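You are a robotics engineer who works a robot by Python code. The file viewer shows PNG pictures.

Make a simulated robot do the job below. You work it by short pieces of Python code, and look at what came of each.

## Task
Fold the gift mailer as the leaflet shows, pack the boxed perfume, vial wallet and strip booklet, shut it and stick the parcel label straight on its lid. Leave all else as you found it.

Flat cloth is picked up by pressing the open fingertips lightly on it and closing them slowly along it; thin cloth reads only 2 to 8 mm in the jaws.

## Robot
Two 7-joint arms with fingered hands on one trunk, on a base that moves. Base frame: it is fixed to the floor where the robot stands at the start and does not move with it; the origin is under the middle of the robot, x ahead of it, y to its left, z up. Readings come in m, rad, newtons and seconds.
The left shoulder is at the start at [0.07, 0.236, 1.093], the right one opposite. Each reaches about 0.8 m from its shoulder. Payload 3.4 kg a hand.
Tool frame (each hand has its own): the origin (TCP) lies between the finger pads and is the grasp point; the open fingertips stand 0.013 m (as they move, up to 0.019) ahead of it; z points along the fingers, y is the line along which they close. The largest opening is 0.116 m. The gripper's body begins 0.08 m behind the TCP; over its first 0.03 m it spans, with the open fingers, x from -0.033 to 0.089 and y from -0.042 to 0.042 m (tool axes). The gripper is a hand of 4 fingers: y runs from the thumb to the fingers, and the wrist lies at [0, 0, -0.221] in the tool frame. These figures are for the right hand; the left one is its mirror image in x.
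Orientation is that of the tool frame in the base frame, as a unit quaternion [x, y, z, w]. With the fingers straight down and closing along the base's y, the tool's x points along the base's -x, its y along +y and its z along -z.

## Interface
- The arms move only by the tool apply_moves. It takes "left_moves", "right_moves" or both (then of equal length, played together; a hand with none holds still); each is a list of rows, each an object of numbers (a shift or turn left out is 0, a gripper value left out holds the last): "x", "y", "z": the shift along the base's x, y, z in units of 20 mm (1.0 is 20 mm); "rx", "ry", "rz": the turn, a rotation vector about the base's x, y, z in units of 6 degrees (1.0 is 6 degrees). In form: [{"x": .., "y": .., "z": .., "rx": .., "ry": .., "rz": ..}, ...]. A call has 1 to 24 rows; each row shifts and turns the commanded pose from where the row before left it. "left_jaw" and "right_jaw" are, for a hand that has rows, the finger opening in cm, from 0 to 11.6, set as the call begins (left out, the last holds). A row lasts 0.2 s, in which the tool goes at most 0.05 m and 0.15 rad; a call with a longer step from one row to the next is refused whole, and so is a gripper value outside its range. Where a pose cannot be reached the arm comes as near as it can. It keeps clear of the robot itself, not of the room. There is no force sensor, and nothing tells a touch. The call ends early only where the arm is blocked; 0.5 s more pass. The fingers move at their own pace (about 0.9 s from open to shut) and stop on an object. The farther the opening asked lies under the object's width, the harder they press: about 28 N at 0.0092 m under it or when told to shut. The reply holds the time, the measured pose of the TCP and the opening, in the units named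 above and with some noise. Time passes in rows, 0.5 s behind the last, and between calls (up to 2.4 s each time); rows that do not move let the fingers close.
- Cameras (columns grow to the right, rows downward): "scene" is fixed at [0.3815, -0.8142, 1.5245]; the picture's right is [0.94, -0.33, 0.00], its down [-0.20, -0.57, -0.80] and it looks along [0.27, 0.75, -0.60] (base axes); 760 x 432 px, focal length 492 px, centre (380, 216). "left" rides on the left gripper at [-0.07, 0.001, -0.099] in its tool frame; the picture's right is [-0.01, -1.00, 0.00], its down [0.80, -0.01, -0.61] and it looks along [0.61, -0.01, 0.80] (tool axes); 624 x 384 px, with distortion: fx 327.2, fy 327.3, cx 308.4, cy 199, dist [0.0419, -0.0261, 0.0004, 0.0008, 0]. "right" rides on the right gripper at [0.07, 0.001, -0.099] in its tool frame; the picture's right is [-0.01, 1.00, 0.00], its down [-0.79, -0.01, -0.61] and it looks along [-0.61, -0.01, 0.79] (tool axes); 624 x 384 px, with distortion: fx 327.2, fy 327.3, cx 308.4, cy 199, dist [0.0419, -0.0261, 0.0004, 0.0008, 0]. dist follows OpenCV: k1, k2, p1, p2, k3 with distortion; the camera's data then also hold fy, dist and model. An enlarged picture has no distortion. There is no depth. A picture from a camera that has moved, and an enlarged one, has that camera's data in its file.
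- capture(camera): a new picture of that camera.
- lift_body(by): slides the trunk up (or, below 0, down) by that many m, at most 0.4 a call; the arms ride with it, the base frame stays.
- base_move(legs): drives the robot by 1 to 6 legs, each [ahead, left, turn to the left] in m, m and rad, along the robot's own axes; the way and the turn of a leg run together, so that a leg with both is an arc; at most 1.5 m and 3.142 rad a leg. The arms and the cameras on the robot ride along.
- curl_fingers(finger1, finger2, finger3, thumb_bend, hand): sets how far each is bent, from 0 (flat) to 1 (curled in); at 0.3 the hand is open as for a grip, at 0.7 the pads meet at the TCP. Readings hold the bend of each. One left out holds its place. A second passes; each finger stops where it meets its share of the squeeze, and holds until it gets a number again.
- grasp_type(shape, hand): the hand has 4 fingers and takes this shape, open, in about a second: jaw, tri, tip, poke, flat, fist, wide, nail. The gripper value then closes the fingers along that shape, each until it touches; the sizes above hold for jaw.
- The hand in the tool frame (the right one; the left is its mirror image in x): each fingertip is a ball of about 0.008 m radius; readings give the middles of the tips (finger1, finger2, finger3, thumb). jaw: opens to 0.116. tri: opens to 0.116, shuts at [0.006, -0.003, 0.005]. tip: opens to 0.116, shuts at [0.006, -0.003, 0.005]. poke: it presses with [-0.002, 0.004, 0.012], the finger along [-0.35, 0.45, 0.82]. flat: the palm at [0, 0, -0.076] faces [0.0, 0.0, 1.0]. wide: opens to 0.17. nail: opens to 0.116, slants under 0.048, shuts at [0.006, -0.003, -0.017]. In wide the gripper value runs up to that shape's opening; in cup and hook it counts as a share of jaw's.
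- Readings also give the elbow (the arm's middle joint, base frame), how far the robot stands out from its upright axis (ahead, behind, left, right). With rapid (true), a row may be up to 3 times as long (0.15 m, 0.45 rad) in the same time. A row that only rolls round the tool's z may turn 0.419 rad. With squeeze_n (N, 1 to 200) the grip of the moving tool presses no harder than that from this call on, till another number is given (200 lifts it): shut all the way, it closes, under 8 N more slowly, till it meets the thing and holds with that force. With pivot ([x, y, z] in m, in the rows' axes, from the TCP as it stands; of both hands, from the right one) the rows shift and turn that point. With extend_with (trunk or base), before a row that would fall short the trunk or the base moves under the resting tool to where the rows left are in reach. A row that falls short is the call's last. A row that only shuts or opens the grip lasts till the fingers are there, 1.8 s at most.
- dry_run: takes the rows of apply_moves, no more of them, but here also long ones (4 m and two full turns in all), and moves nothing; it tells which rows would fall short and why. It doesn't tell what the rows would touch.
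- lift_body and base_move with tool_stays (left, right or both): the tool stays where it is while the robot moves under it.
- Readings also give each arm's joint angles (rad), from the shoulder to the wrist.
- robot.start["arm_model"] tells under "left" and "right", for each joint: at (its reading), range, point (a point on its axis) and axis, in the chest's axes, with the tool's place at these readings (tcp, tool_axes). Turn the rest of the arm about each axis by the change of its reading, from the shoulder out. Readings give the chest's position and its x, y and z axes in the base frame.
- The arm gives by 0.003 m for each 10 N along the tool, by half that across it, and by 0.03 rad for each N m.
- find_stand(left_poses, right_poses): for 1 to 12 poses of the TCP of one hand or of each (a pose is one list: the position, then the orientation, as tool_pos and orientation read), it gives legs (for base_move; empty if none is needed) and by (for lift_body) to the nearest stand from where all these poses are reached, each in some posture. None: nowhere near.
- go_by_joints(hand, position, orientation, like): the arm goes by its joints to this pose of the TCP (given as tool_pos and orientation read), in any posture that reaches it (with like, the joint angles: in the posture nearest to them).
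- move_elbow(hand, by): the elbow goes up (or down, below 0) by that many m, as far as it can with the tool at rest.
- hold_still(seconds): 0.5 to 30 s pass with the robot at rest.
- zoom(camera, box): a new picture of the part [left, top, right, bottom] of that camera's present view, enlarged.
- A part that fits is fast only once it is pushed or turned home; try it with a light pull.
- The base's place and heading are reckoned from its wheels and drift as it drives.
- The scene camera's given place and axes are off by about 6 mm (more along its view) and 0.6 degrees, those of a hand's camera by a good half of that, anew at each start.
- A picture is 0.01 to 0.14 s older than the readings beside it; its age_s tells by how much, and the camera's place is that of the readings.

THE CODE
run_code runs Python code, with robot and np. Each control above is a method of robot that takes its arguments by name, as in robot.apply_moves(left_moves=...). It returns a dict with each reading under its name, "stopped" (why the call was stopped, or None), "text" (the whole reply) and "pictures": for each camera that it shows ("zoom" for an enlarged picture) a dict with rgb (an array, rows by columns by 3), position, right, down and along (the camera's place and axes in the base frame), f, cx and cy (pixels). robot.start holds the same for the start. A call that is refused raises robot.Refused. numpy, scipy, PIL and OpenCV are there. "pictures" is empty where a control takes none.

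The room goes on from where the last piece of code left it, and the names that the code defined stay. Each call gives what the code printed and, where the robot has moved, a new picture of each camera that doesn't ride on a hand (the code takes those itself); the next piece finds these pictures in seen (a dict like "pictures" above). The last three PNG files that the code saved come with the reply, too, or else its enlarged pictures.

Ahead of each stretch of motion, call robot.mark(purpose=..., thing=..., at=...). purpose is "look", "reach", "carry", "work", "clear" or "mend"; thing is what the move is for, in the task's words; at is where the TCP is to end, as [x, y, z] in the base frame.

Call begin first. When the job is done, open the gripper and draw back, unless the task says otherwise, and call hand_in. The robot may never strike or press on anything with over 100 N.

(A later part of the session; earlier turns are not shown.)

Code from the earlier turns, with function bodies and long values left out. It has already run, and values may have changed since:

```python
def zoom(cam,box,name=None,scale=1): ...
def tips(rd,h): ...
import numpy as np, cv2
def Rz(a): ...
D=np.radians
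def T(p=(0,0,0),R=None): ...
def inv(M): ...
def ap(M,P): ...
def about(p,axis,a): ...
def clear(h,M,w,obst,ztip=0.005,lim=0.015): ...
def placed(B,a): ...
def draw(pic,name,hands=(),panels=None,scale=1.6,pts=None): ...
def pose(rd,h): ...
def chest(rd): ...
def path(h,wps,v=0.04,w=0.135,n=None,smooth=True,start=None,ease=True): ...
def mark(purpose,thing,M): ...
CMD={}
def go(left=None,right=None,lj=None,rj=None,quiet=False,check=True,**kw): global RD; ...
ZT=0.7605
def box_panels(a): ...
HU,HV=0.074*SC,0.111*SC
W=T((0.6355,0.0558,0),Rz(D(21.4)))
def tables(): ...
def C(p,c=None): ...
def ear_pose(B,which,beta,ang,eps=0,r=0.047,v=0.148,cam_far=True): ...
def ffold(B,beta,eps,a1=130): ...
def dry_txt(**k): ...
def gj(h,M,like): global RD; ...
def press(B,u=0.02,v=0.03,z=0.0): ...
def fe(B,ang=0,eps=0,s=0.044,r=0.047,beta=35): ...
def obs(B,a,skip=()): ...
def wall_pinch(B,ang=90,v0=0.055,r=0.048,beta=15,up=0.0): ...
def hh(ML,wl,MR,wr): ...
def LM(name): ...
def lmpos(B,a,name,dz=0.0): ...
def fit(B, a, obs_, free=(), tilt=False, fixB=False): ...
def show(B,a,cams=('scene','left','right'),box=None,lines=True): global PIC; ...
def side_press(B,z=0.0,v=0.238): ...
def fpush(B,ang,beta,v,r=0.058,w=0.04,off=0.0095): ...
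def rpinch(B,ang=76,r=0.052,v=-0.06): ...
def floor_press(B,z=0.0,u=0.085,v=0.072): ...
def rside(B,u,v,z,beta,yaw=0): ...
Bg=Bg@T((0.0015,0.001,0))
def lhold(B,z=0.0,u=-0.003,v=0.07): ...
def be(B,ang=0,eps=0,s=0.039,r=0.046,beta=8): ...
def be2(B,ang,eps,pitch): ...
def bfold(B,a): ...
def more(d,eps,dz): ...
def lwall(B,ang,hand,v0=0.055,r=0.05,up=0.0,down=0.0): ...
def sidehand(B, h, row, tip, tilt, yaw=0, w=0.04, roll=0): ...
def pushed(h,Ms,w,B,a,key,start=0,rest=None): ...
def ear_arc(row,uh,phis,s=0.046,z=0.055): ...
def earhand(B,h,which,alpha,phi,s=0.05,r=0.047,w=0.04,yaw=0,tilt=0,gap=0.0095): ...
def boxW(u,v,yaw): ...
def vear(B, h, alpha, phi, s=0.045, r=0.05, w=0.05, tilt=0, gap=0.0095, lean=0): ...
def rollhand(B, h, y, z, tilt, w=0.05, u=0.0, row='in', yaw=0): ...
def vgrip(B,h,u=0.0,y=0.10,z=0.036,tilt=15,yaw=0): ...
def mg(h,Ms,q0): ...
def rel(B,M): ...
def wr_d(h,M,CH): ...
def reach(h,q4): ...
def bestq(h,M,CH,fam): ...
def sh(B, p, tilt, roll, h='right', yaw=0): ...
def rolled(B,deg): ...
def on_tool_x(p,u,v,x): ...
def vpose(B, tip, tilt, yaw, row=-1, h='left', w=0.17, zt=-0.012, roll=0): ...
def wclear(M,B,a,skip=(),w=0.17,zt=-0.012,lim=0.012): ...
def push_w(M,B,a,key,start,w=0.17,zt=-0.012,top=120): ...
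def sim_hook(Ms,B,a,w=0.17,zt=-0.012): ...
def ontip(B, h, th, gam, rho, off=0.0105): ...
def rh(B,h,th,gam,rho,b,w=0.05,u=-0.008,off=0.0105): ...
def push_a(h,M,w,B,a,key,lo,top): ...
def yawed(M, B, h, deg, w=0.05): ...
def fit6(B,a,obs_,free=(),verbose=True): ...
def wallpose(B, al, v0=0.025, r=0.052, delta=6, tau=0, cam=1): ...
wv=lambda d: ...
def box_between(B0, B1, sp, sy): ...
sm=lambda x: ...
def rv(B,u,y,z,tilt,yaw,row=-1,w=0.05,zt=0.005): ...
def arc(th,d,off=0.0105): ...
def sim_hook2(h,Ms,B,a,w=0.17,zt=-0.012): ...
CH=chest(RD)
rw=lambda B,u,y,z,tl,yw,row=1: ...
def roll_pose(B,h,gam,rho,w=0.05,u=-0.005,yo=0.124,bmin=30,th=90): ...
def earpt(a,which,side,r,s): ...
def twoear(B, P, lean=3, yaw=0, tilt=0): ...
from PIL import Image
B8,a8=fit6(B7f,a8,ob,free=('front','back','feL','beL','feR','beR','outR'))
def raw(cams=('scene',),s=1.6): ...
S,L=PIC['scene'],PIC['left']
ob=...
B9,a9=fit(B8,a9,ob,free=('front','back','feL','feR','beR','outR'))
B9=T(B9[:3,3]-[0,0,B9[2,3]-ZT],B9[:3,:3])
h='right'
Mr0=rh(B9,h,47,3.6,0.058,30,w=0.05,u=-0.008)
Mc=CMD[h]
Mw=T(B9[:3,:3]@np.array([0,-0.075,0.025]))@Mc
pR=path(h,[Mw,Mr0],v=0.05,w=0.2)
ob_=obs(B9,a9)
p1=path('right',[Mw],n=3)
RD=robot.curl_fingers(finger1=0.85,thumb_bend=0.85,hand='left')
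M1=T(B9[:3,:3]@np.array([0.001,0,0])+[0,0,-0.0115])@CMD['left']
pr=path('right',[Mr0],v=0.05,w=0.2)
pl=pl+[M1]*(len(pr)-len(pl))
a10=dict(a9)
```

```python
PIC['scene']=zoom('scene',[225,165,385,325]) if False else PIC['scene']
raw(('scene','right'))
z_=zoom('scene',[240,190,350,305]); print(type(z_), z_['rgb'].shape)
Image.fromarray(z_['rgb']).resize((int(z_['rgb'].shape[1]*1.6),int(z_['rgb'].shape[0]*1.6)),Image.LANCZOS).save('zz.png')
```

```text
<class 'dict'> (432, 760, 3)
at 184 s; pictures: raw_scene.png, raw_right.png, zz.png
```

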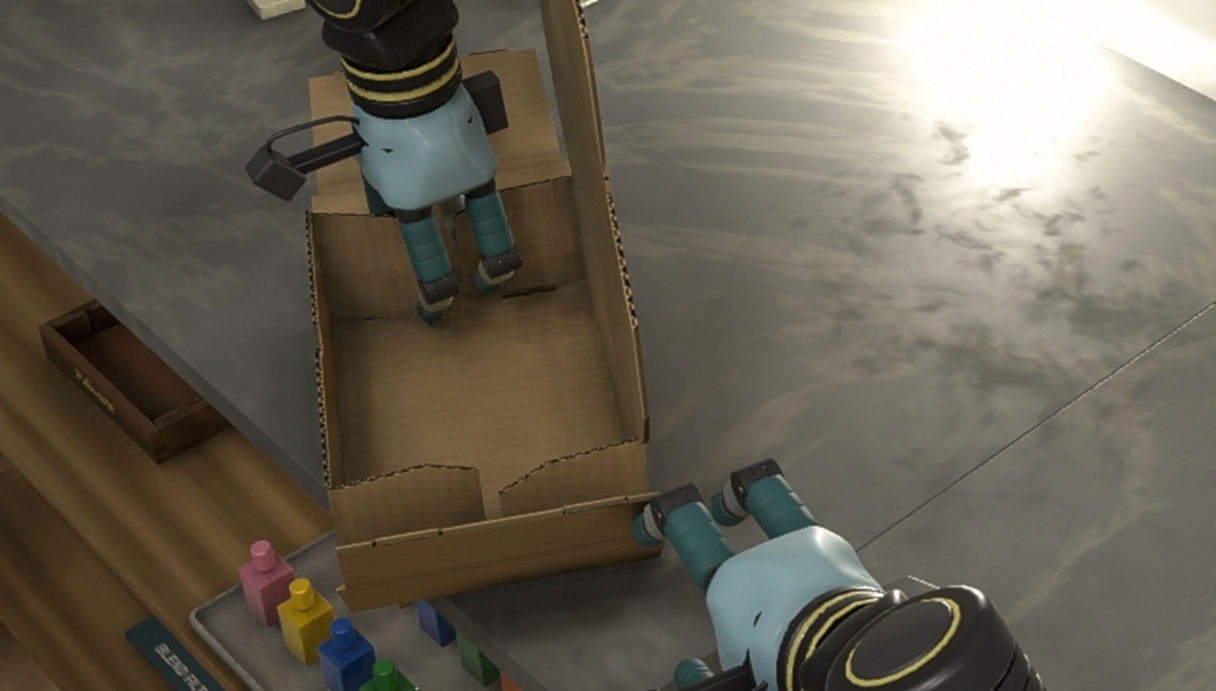

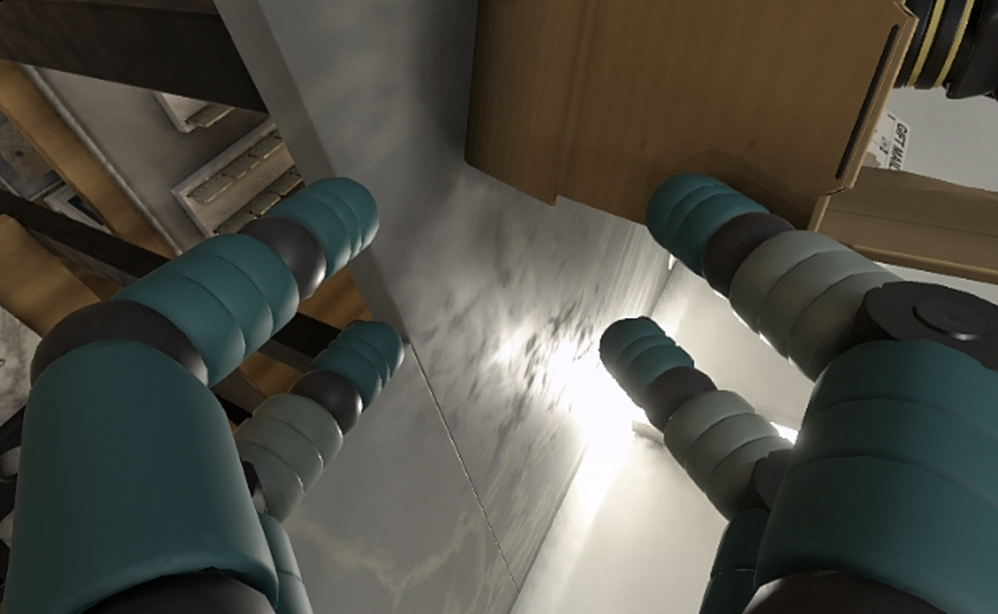

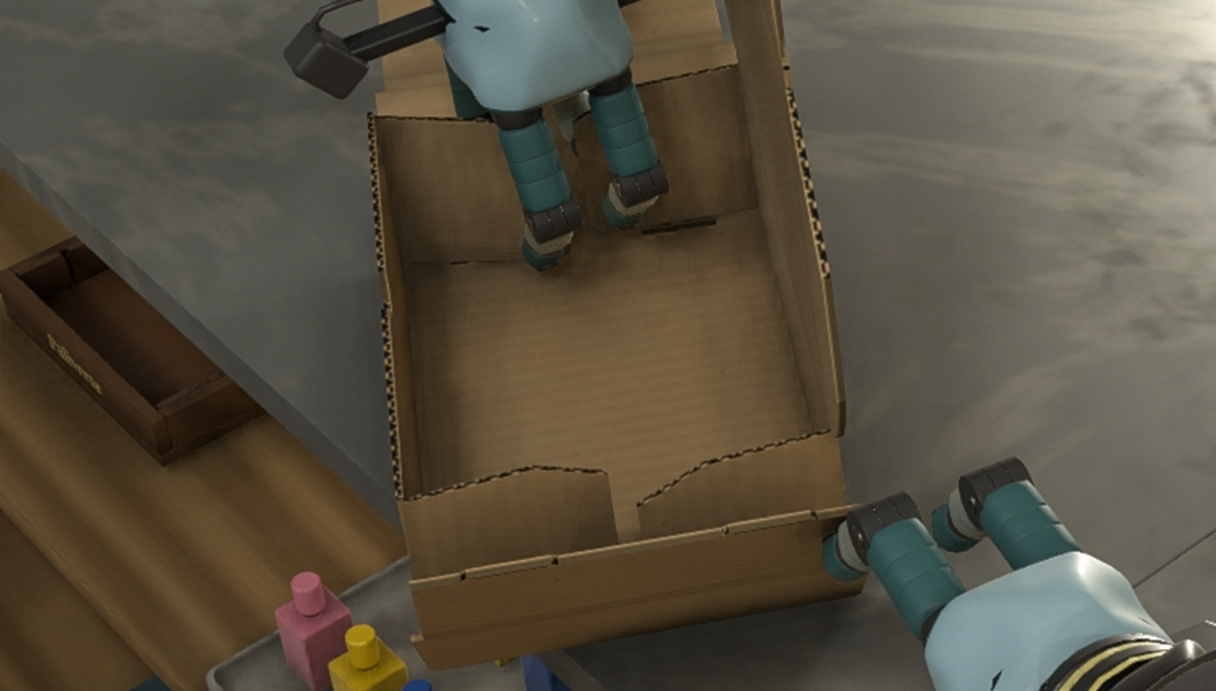

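```python
S,L,R_=PIC['scene'],PIC['left'],PIC['right']
ob=[(S,1.6,'frontTopL',(307,211)),(S,1.6,'frontTopR',(328,488)),(S,1.6,'backTopL',(572,176)),(S,1.6,'backTopR',(641,440)),(S,1.6,'slotBL',(529,291)),
    (S,1.6,'feAR',(477,468)),(S,1.6,'beAR',(500,493)),(S,1.6,'inFR',(336,548)),(S,1.6,'inFL',(309,77)),(S,1.6,'inBL',(535,49)),(S,1.6,'outFL',(311,196)),(S,1.6,'outBL',(567,160)),
    (R_,1.6,'floorBR',(465,160)),(R_,1.6,'outBR',(555,205)),(R_,1.6,'inBR',(815,228)),(L,1.6,'feAL',(432,462)),(L,1.6,'frontTopL',(990,62))]
Bg=about(ap(B9,[0,0.11,0]),Rz(D(-20)))@B9 if True else None
B10,a10=fit6(Bg,a10,ob,free=('front','back','feL','feR','beR','outR','outL'))
show(B10,a10,('scene','left','right'),box=[245,160,405,320])
print(np.round(ap(inv(B10),tips(RD,'left')),4))
print(np.round(ap(inv(B10),tips(RD,'right')),4))
print([np.round(ap(inv(W)@B10,[u,v,0]),3) for u in (-HU,HU) for v in (-HV,HV)])
```

```text
Traceback (most recent call last):
  File "code158", line 5, in <module>
    Bg=about(ap(B9,[0,0.11,0]),Rz(D(-20)))@B9 if True else None
       ~~~~~^^^^^^^^^^^^^^^^^^^^^^^^^^^^^^
TypeError: about() missing 1 required positional argument: 'a'
at 184 s; pictures: none, as the robot has not moved
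```

```python
Bg=about(ap(B9,[0,0.11,0]),np.array([0,0,1.]),D(-20))@B9
B10,a10=fit6(Bg,a10,ob,free=('front','back','feL','feR','beR','outR','outL'))
show(B10,a10,('scene','left','right'),box=[245,160,405,320])
print(np.round(ap(inv(B10),tips(RD,'left')),4))
print(np.round(ap(inv(B10),tips(RD,'right')),4))
print([np.round(ap(inv(W)@B10,[u,v,0]),3) for u in (-HU,HU) for v in (-HV,HV)])
```

```text
box W [-0.1552  0.04    0.001 ] yaw/pitch/roll [-27.   -0.1   0.6] {'front': 90.3, 'back': 92.3, 'lid': 0.0, 'beR': 90.9, 'inR': 3.6, 'feR': 105.4, 'feL': 100.2, 'beL': 97.4, 'outL': 25.1, 'inL': 0.0, 'outR': 54.3}
resid [('frontTopL', 0.5), ('frontTopR', 2.0), ('backTopL', 3.3), ('backTopR', 1.0), ('slotBL', 0.9), ('feAR', 1.5), ('beAR', 1.4), ('inFR', 1.6), ('inFL', 1.0), ('inBL', 1.2), ('outFL', 1.4), ('outBL', 1.5), ('floorBR', 4.2), ('outBR', 1.9), ('inBR', 8.9), ('feAL', 0.7), ('frontTopL', 1.2)]
[[-0.0173  0.0934  0.0125]
 [ 0.0188  0.1078  0.0174]
 [ 0.0139  0.1225  0.0173]
 [-0.0195  0.1074  0.0132]]
[[ 0.0622 -0.2025  0.1123]
 [ 0.0996 -0.1948  0.1076]
 [ 0.1087 -0.2268  0.0516]
 [ 0.0731 -0.2385  0.0516]]
[array([-0.273, -0.026,  0.76 ]), array([-0.171,  0.174,  0.763]), array([-0.139, -0.094,  0.76 ]), array([-0.038,  0.106,  0.763])]
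at 184 s; pictures: v_scene.png, v_left.png, v_right.png
```

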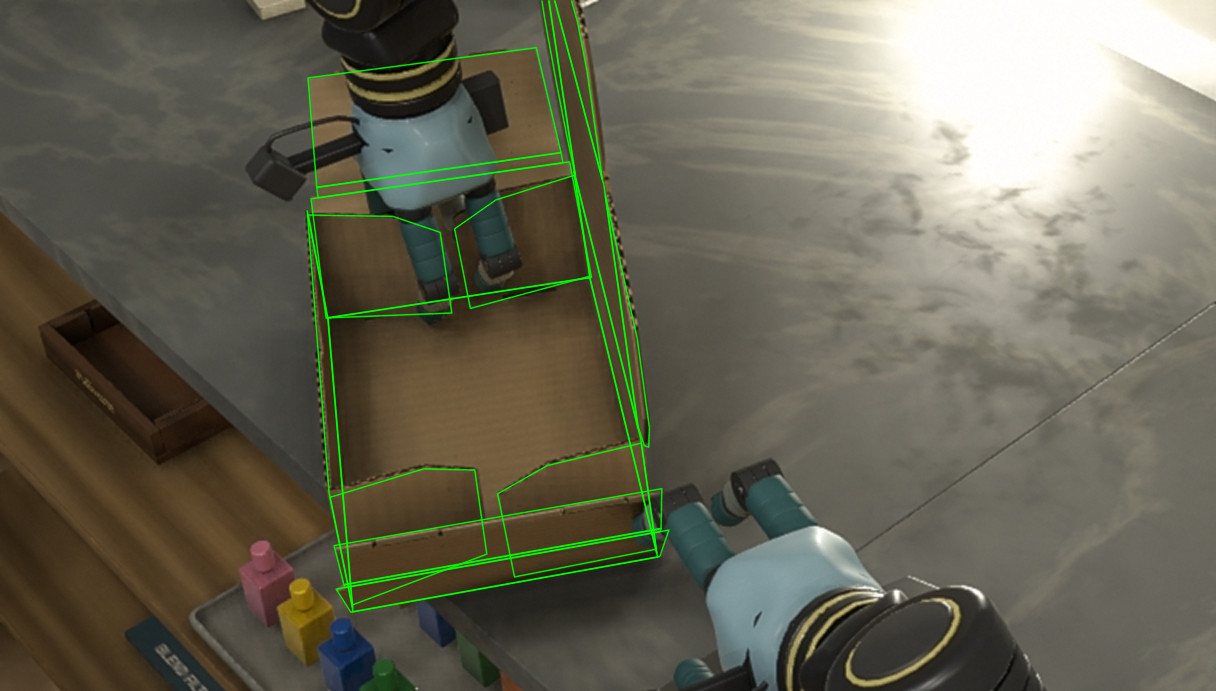

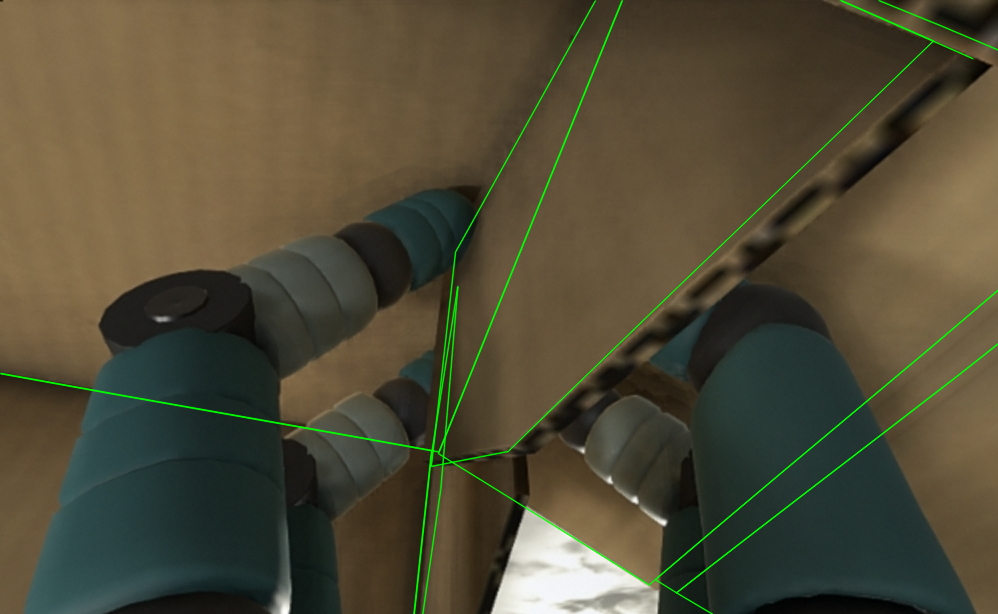

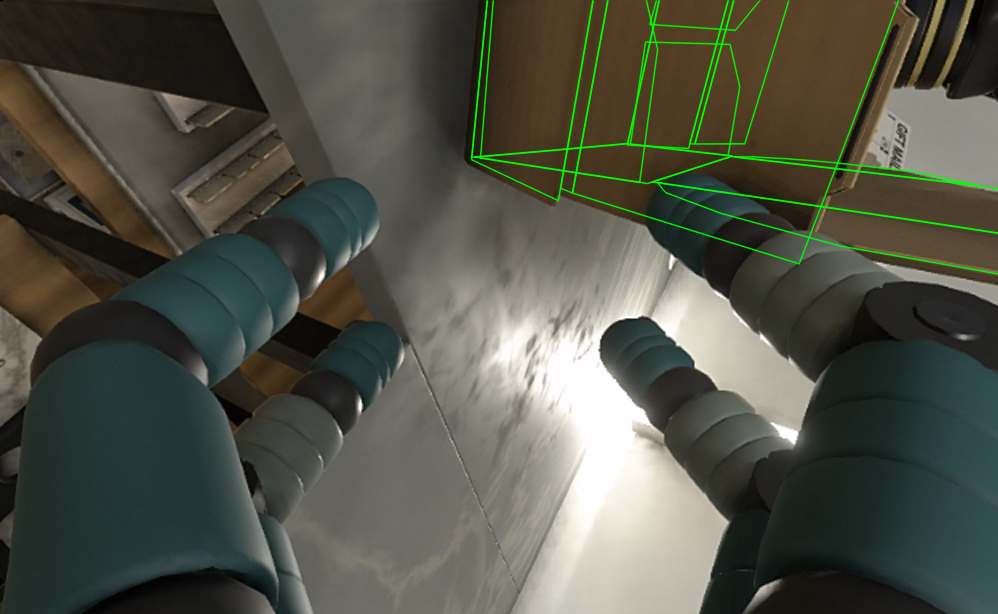

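```python
pc=tips(RD,'left').mean(0)
M0=CMD['left']
pl=[]
for t,zz in zip([0.05,0.2,0.4,0.6,0.8,0.95,1.0],[0.3,0.6,0.85,1,1,1,1]):
    pl.append(T([0,0,0.0068*zz])@about(pc,np.array([0,0,1.]),D(9*t))@M0)
Mb=CMD['right']@T([0,0,-0.012])
pr=path('right',[Mb],n=3); pr+=[Mb]*(len(pl)-len(pr))
mark('mend','gift mailer: swing it back onto the table',pl[-1])
go(left=pl,right=pr)
show(B9,a10,('scene','left','right'),box=[245,160,405,320]); raw()
print(RD['left_bend'],RD['left_fingertips'])
```

```text
left pos [0.486  0.147  0.7804] err mm [ 1.8 -1.  -1.2] deg [ 0.1  0.1 -0.6] w 0.0003 q [ 1.46  0.83 -1.72  1.94  1.34 -1.36 -0.29]
right pos [ 0.5428 -0.2019  0.8459] err mm [ 1.3  1.6 -0.1] deg [-0.2  0.   0. ] w 0.0494 q [ 0.16  1.01 -0.25  1.84  2.   -1.28 -1.27]
t 185.6 stopped None chest z 1.0939
[0.69, 0.7, 0.71, 0.76] [[-0.0195, 0.0121, 0.0008], [0.0188, 0.0086, 0.0015], [0.0185, -0.0083, -0.0005], [-0.0182, -0.0038, 0.0017]]
at 186 s; pictures: scene, v_left.png, v_right.png, raw_scene.png
```

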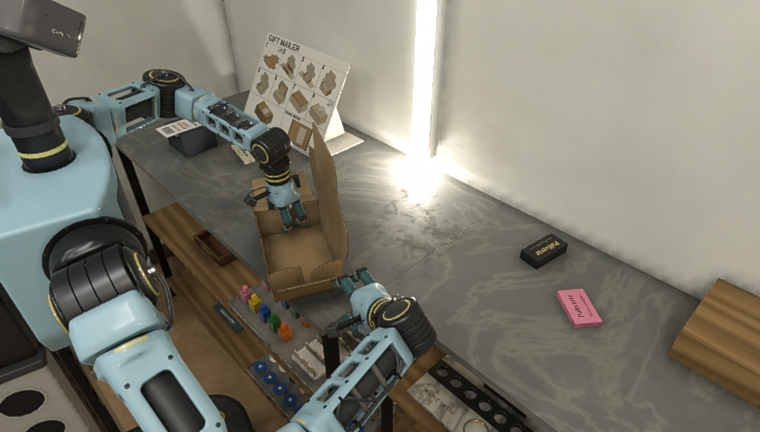

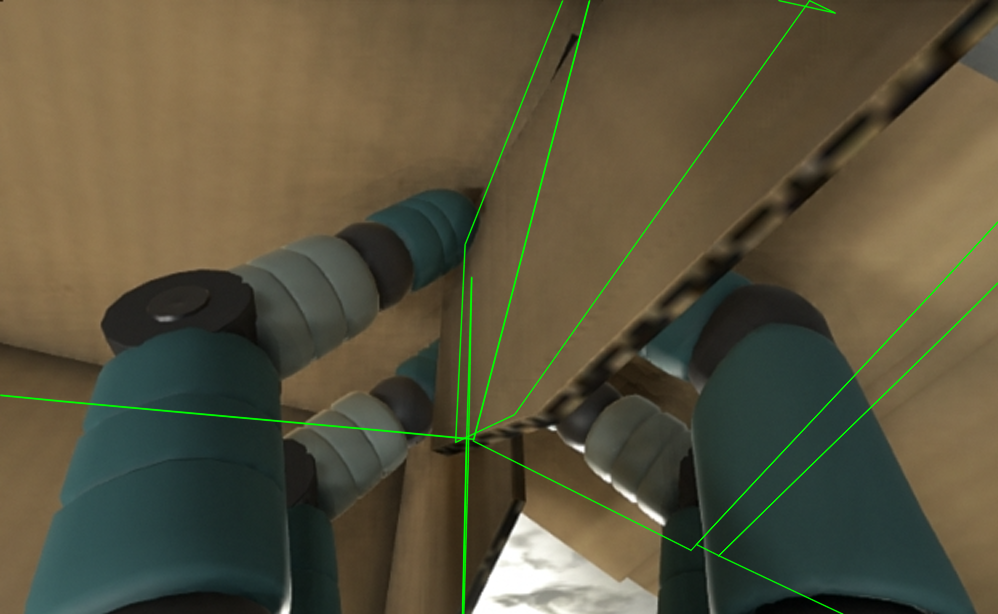

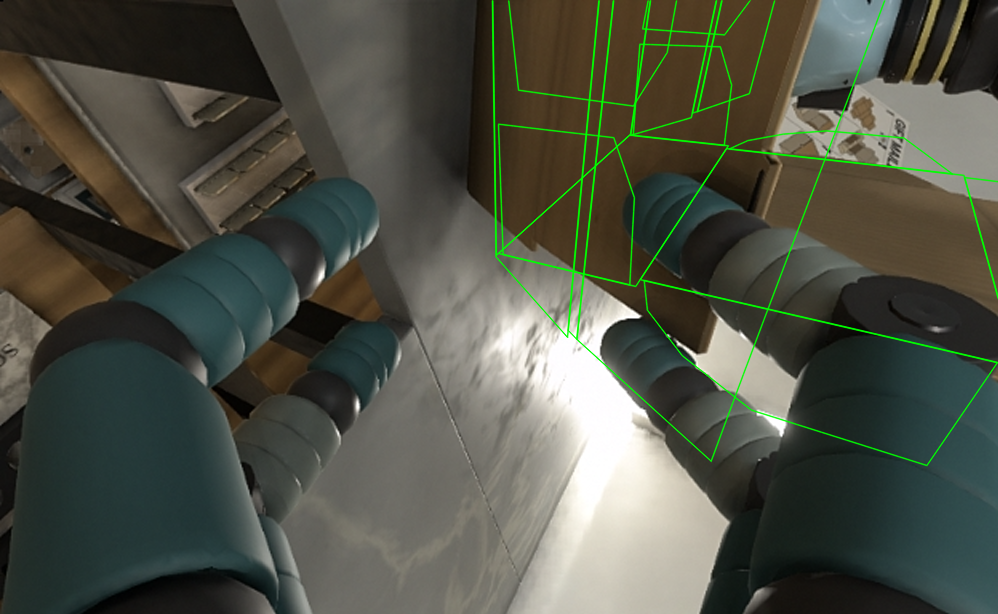

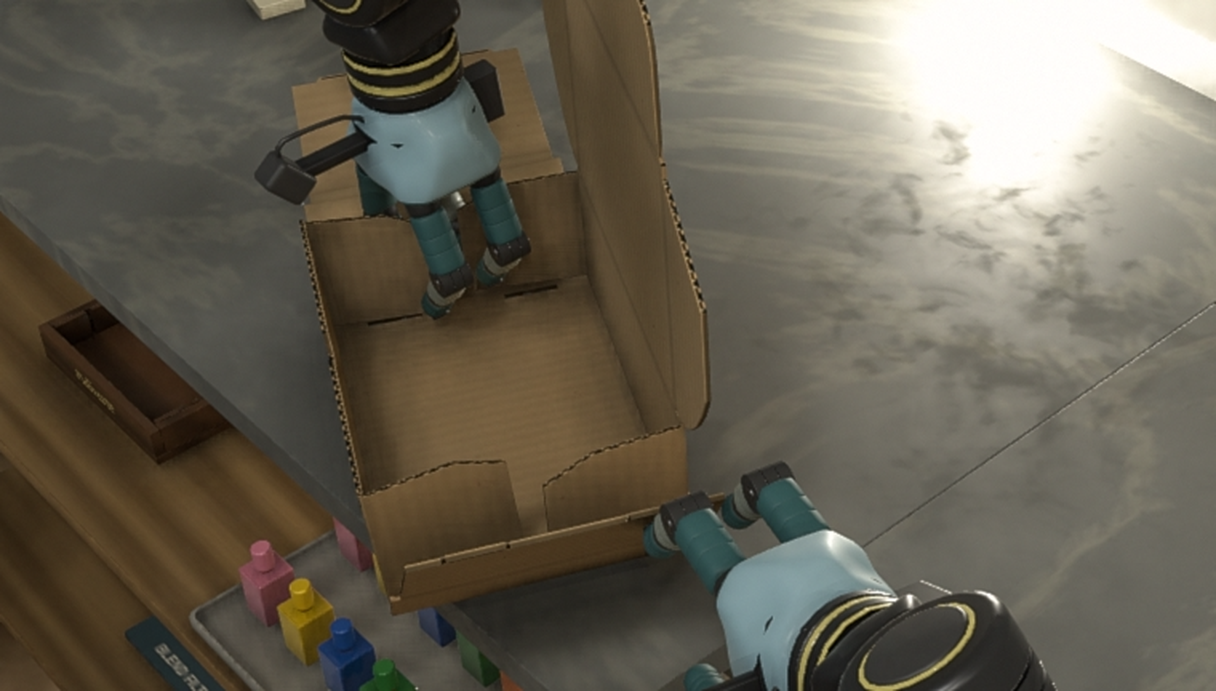

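```python
S,L,R_=PIC['scene'],PIC['left'],PIC['right']
ob=[(S,1.6,'frontTopL',(302,222)),(S,1.6,'frontTopR',(360,494)),(S,1.6,'backTopL',(577,171)),(S,1.6,'backTopR',(683,427)),(S,1.6,'slotBL',(531,290)),
    (S,1.6,'feAR',(505,461)),(S,1.6,'beAR',(544,484)),(S,1.6,'inFR',(403,567)),(S,1.6,'inFL',(292,87)),(S,1.6,'inBL',(516,48)),(S,1.6,'outBL',(560,158)),(S,1.6,'floorBL',(586,277)),
    (R_,1.6,'floorBR',(470,195)),(R_,1.6,'outBR',(533,249)),(R_,1.6,'inBR',(703,350)),(L,1.6,'feAL',(440,450))]
B11,a11=fit6(about(pc,np.array([0,0,1.]),D(6))@B10,a10,ob,free=('front','back','feL','feR','beR','outR','outL'))
show(B11,a11,('scene','left','right'),box=[245,130,405,320])
print(np.round(ap(inv(B11),tips(RD,'left')),4))
print(np.round(ap(inv(B11),tips(RD,'right')),4))
print([np.round(ap(inv(W)@B11,[u,v,0]),3) for u in (-HU,HU) for v in (-HV,HV)])
CH=chest(RD)
for th,g,rho in [(50,0,.058),(70,0,.058),(90,0,.058),(90,45,.058),(90,90,.058),(90,112,.058),(90,150,.058)]:
    M,b=roll_pose(B11,'right',g,rho,th=th); print(th,g,round(b),np.round(ap(inv(B11),M[:3,3]),3),round(wr_d('right',M,CH),3))
```

```text
box W [-0.147   0.0342 -0.0002] yaw/pitch/roll [-22.3   0.3   0.5] {'front': 86.6, 'back': 90.8, 'lid': 0.0, 'beR': 91.4, 'inR': 3.6, 'feR': 105.4, 'feL': 97.9, 'beL': 97.4, 'outL': 25.9, 'inL': 0.0, 'outR': 50.9}
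resid [('frontTopL', 0.6), ('frontTopR', 2.4), ('backTopL', 1.9), ('backTopR', 0.7), ('slotBL', 1.7), ('feAR', 0.9), ('beAR', 1.4), ('inFR', 2.1), ('inFL', 1.2), ('inBL', 0.9), ('outBL', 1.6), ('floorBL', 2.2), ('floorBR', 3.8), ('outBR', 1.4), ('inBR', 0.7), ('feAL', 0.2)]
[[-0.0159  0.095   0.017 ]
 [ 0.0187  0.1117  0.019 ]
 [ 0.0124  0.1274  0.0208]
 [-0.0202  0.1104  0.0161]]
[[ 0.0374 -0.2179  0.1145]
 [ 0.0745 -0.2099  0.1136]
 [ 0.0805 -0.244   0.0561]
 [ 0.0447 -0.2513  0.0575]]
[array([-0.259, -0.041,  0.76 ]), array([-0.174,  0.166,  0.762]), array([-0.12 , -0.098,  0.759]), array([-0.035,  0.11 ,  0.761])]
50 0 30 [-0.005 -0.235  0.078] 0.316
70 0 30 [-0.005 -0.194  0.106] 0.298
90 0 30 [-0.005 -0.146  0.119] 0.292
90 45 44 [-0.005 -0.105  0.114] 0.294
90 90 90 [-0.005 -0.085  0.1  ] 0.384
90 112 90 [-0.005 -0.084  0.077] 0.386
90 150 56 [-0.005 -0.1    0.022] 0.329
at 186 s; pictures: v_scene.png, v_left.png, v_right.png
```

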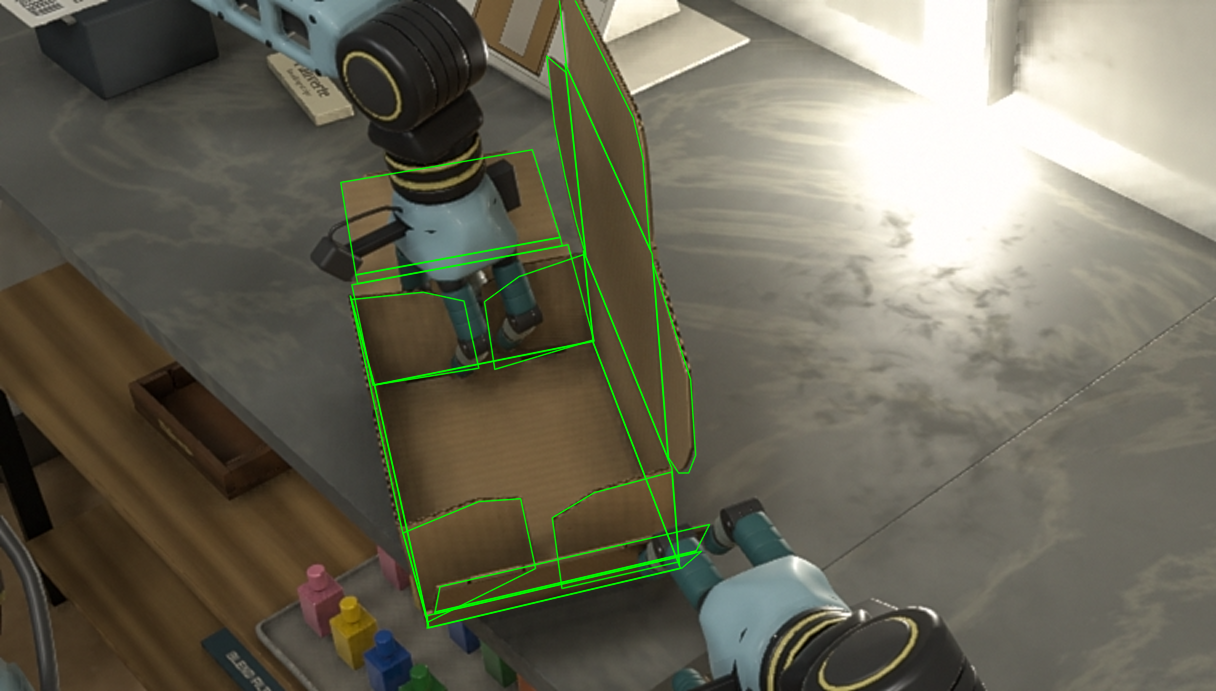

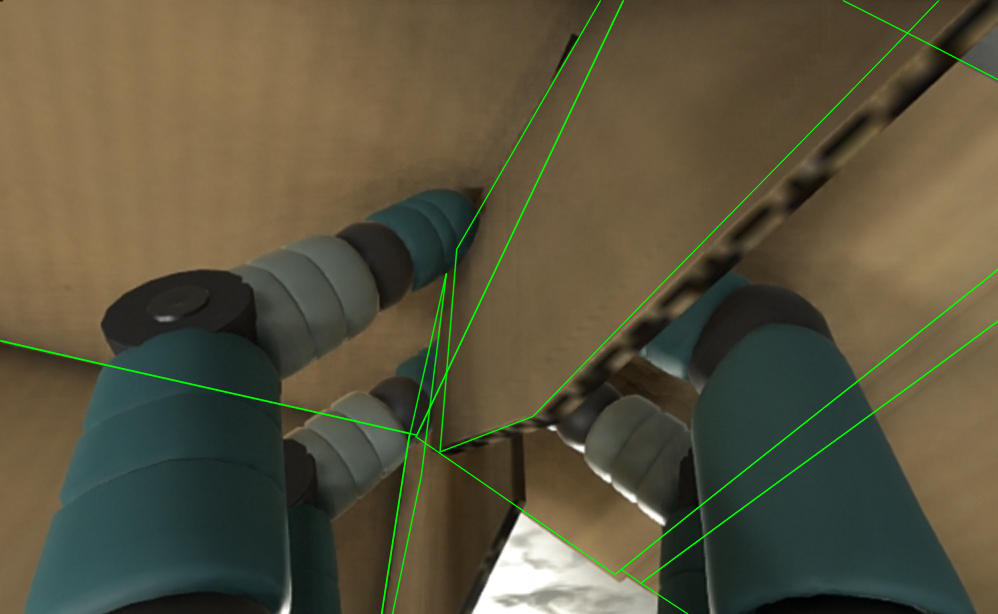

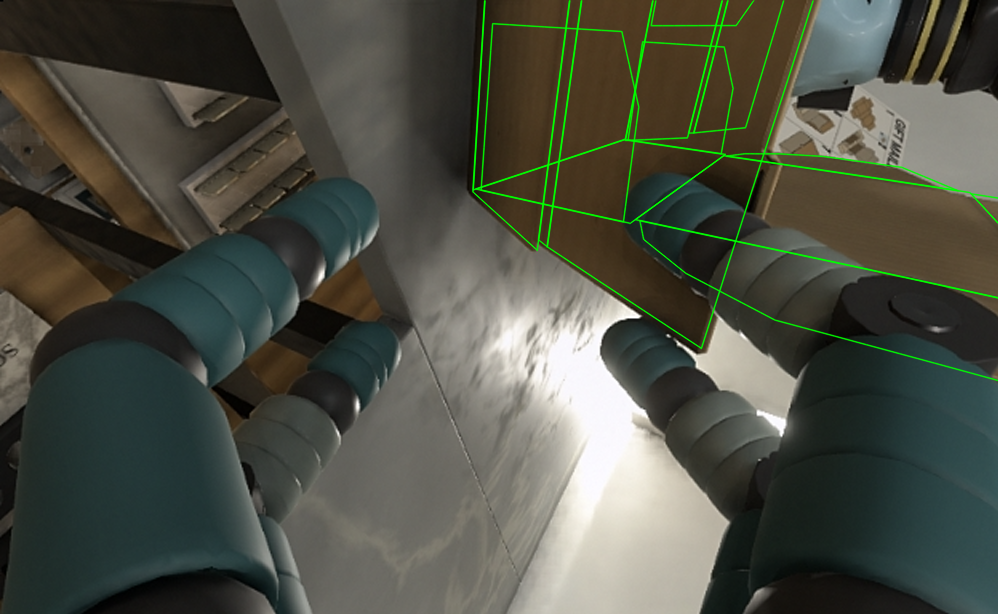

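```python
def flat(B):
    w=inv(W)@B; yaw=np.arctan2(w[1,0],w[0,0]); return W@T([w[0,3],w[1,3],ZT],Rz(yaw))
B11=flat(B11)
bp=box_panels(a11)
for k in ('outR','spR','inR','wingR','feR','front'): print(k,np.round(np.array(bp[k][1]),4).tolist())
h='right'
wps=[rh(B11,h,45,3.6,0.066,30,u=0.03),rh(B11,h,47,3.6,0.067,30,u=-0.004)]+[rh(B11,h,th,3,0.069,30,u=-0.004) for th in (55,65,75,83,89)]
pr=path(h,wps,v=0.024,w=0.1); print(len(pr))
for M in pr:
    print(np.round(ap(inv(B11),M[:3,3]),3),clear(h,M,0.05,{**obs(B11,a11,skip=('outR','spR','inR')),**tables()}),round(wr_d(h,M,CH),3))
```

```text
outR [[-0.0757, -0.1927], [0.0757, -0.1927], [0.0757, -0.1145], [-0.0757, -0.1145]]
spR [[-0.0716, -0.1998], [0.0716, -0.1998], [0.0716, -0.1927], [-0.0716, -0.1927]]
inR [[-0.0686, -0.2755], [0.0686, -0.2755], [0.0716, -0.1998], [-0.0716, -0.1998]]
wingR [[0.1645, -0.1292], [0.1867, -0.1544], [0.2159, -0.1735], [0.2674, -0.1735], [0.2926, -0.1049], [0.1554, -0.1049]]
feR [[-0.1463, -0.1574], [-0.1342, -0.1816], [-0.0767, -0.1816], [-0.0767, -0.112], [-0.1493, -0.112]]
front [[-0.1524, -0.112], [-0.0747, -0.112], [-0.0747, 0.112], [-0.1524, 0.112]]
10
[ 0.056 -0.24   0.083] [] 0.388
[ 0.046 -0.245  0.079] [] 0.366
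[ 0.025 -0.247  0.079] [] 0.342
[ 0.003 -0.246  0.081] [] 0.322
[-0.004 -0.235  0.093] [] 0.308
[-0.004 -0.218  0.106] [] 0.299
[-0.004 -0.199  0.117] [] 0.292
[-0.004 -0.179  0.124] [] 0.288
[-0.004 -0.158  0.129] [] 0.287
[-0.004 -0.145  0.13 ] [] 0.287
at 186 s; pictures: none, as the robot has not moved
```

```python
mark('work','gift mailer: raise the right side wall',pr[-1])
go(right=pr)
a12=dict(a11); a12.update(outR=88,inR=3,beL=83)
show(B11,a12,('scene','left','right'),box=[245,160,405,320])
```

```text
right pos [ 0.481  -0.1124  0.8917] err mm [ 1.  -1.7  1.2] deg [ 0.3  0.2 -0.2] w 0.049 q [ 0.11  1.12 -0.34  2.31  1.72 -0.84 -0.73]
t 188.2 stopped None chest z 1.0943
at 188 s; pictures: scene, v_scene.png, v_left.png, v_right.png
```

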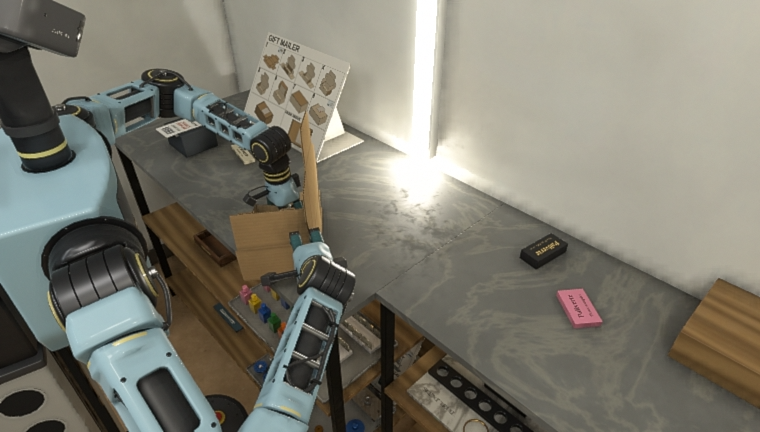

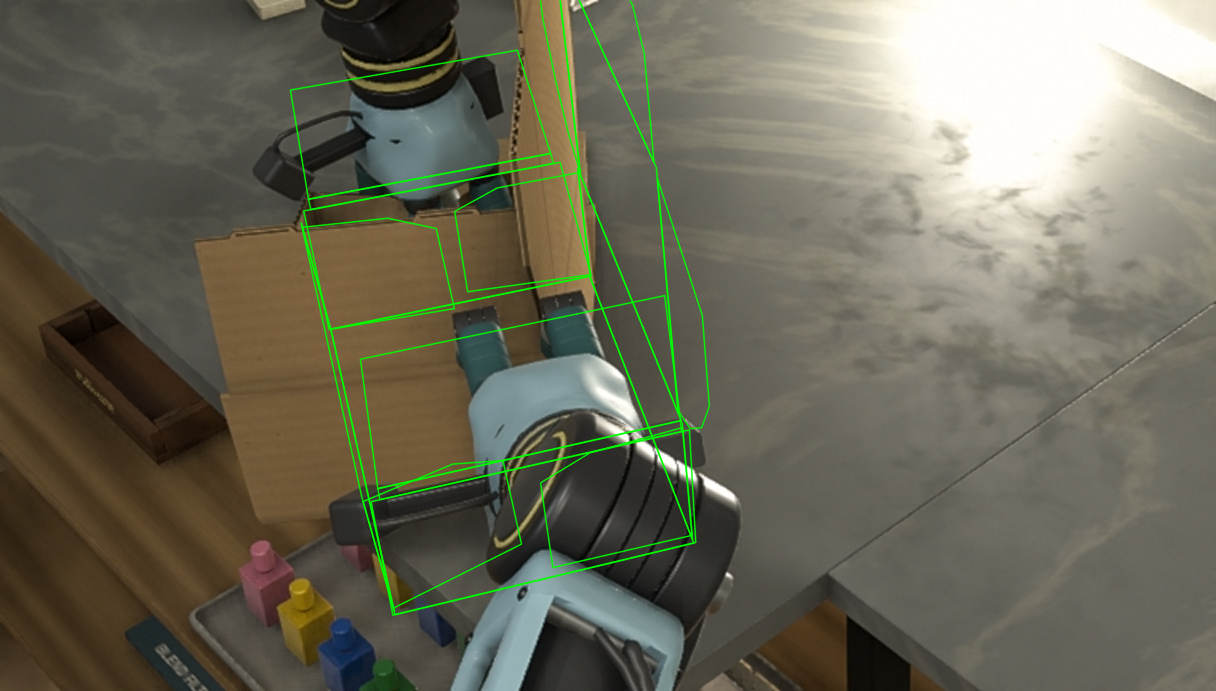

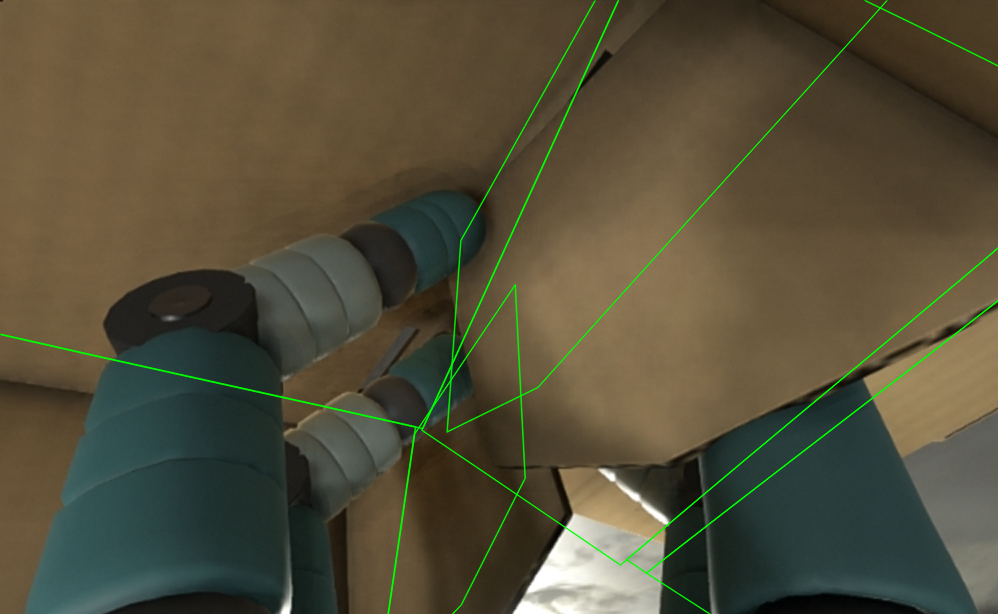

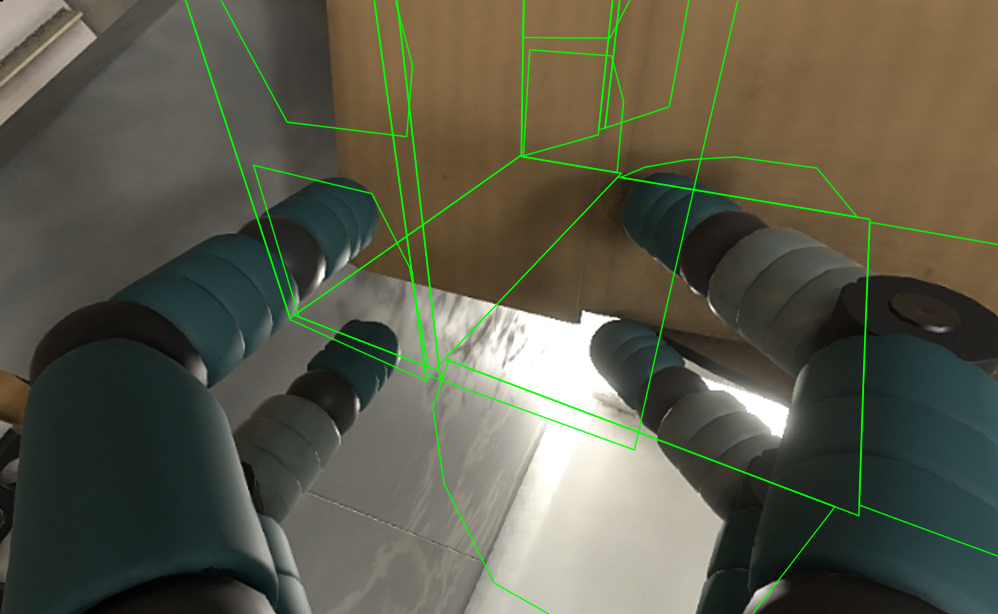

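```python
z_=zoom('scene',[205,100,395,330]); PIC['scene']=z_
raw(('scene','right','left'))
print(RD['left_bend'],RD['left_fingertips'],pose(RD,'left')[:3,3]-CMD['left'][:3,3])
```

```text
[0.69, 0.69, 0.7, 0.74] [[-0.0188, 0.0113, 0.0008], [0.0192, 0.0106, 0.0015], [0.0187, -0.0097, 0.0013], [-0.0163, -0.0064, 0.0031]] [ 0.0008512  -0.00130474  0.00305793]
at 188 s; pictures: raw_scene.png, raw_right.png, raw_left.png
```

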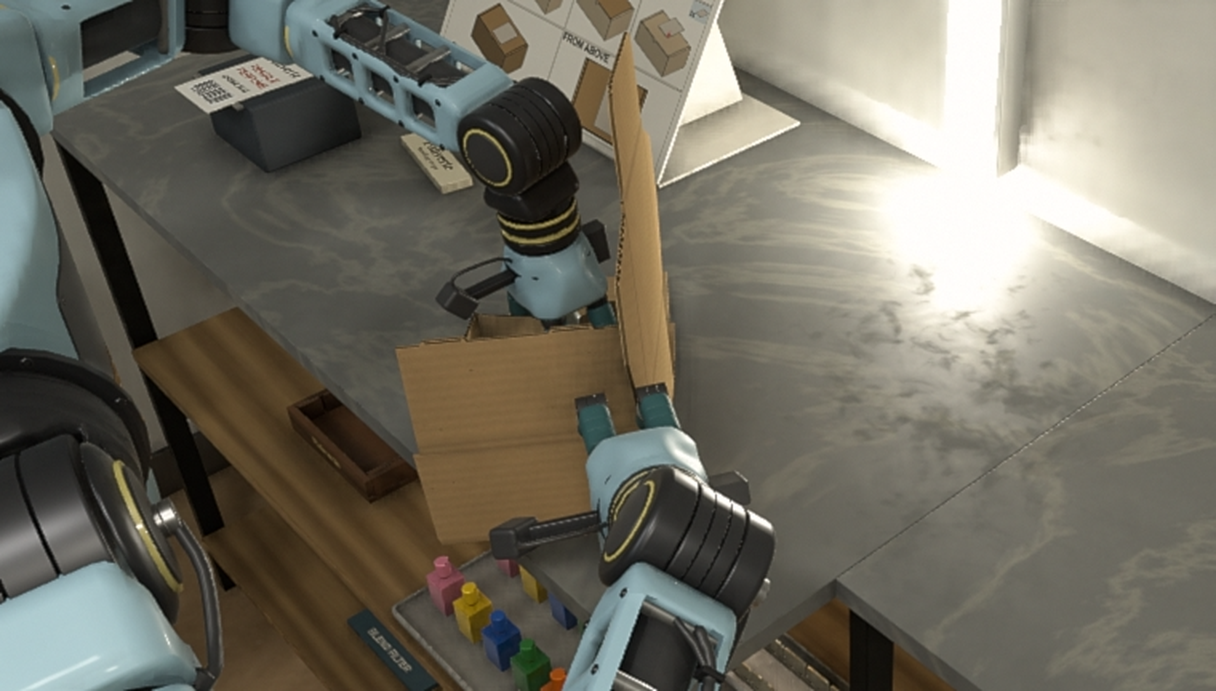

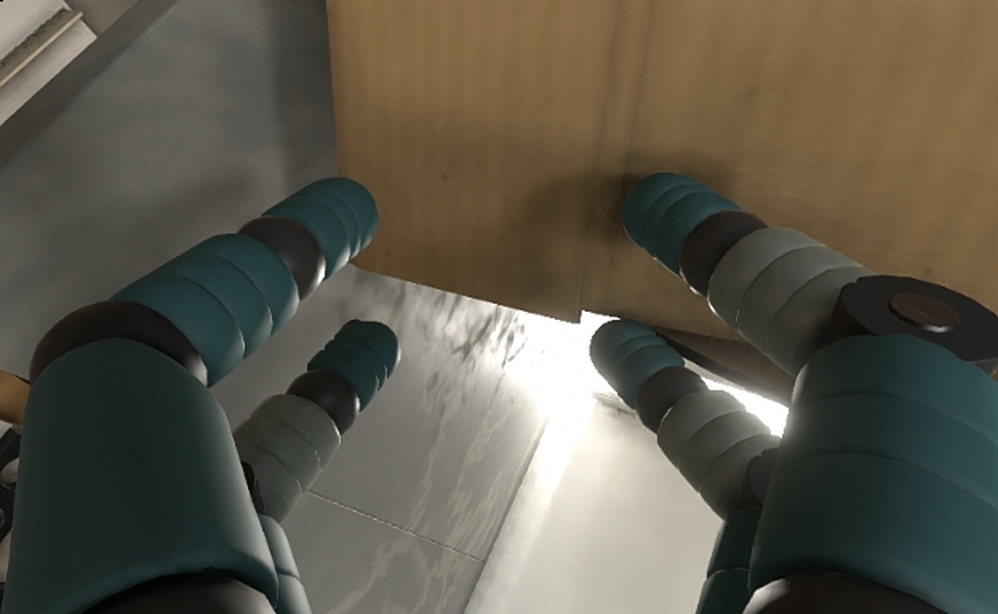

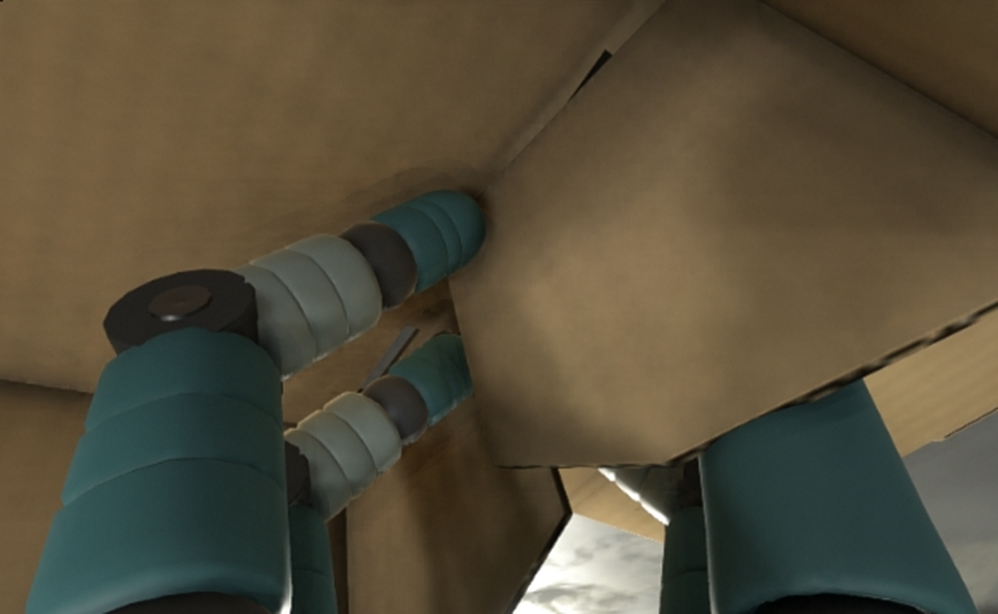

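```python
S,L,R_=PIC['scene'],PIC['left'],PIC['right']
ob=[(S,1.6,'inFR',(396,349)),(S,1.6,'outFR',(415,456)),(S,1.6,'floorFR',(438,542)),(S,1.6,'frontTopL',(472,315)),(S,1.6,'inBR',(618,327)),
    (R_,1.6,'floorBR',(348,264)),(R_,1.6,'outBR',(579,323)),(L,1.6,'feAL',(497,466)),(L,1.6,'feBL',(668,465)),(L,1.6,'backTopL',(342,700)),(L,1.6,'slotBL',(385,365))]
ob=[o for o in ob if o[2]!='backTopL']
Bg=about(pc,B11[:3,0],D(-12))@about(pc,np.array([0,0,1.]),D(-8))@B11
B12,a12=fit6(Bg,{**a12,'outR':70},ob,free=('front','feL','outR'))
show(B12,a12,('scene','left','right'),box=[205,100,395,330])
print(np.round(ap(inv(B12),tips(RD,'left')),4))
print(np.round(ap(inv(B12),tips(RD,'right')),4))
print([np.round(ap(inv(W)@B12,[u,v,0]),3) for u in (-HU,HU) for v in (-HV,HV)])
```

```text
box W [-0.1687  0.045   0.0323] yaw/pitch/roll [-36.4  -2.  -14.3] {'front': 87.9, 'back': 90.8, 'lid': 0.0, 'beR': 91.4, 'inR': 3.0, 'feR': 105.4, 'feL': 102.5, 'beL': 83.0, 'outL': 25.9, 'inL': 0.0, 'outR': 77.7}
resid [('inFR', 1.4), ('outFR', 1.7), ('floorFR', 2.9), ('frontTopL', 1.7), ('inBR', 3.4), ('floorBR', 6.4), ('outBR', 2.3), ('feAL', 1.7), ('feBL', 0.5), ('slotBL', 0.6)]
[[-0.0159  0.0924  0.0137]
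 [ 0.0153  0.1133  0.0198]
 [ 0.0036  0.1293  0.0244]
 [-0.0236  0.1086  0.0158]]
[[ 0.0383 -0.1513  0.0902]
 [ 0.0752 -0.1427  0.0876]
 [ 0.0801 -0.1574  0.0257]
 [ 0.0449 -0.1672  0.026 ]]
[array([-0.294,  0.003,  0.818]), array([-0.164,  0.176,  0.762]), array([-0.174, -0.086,  0.823]), array([-0.043,  0.088,  0.768])]
at 188 s; pictures: v_scene.png, v_left.png, v_right.png
```

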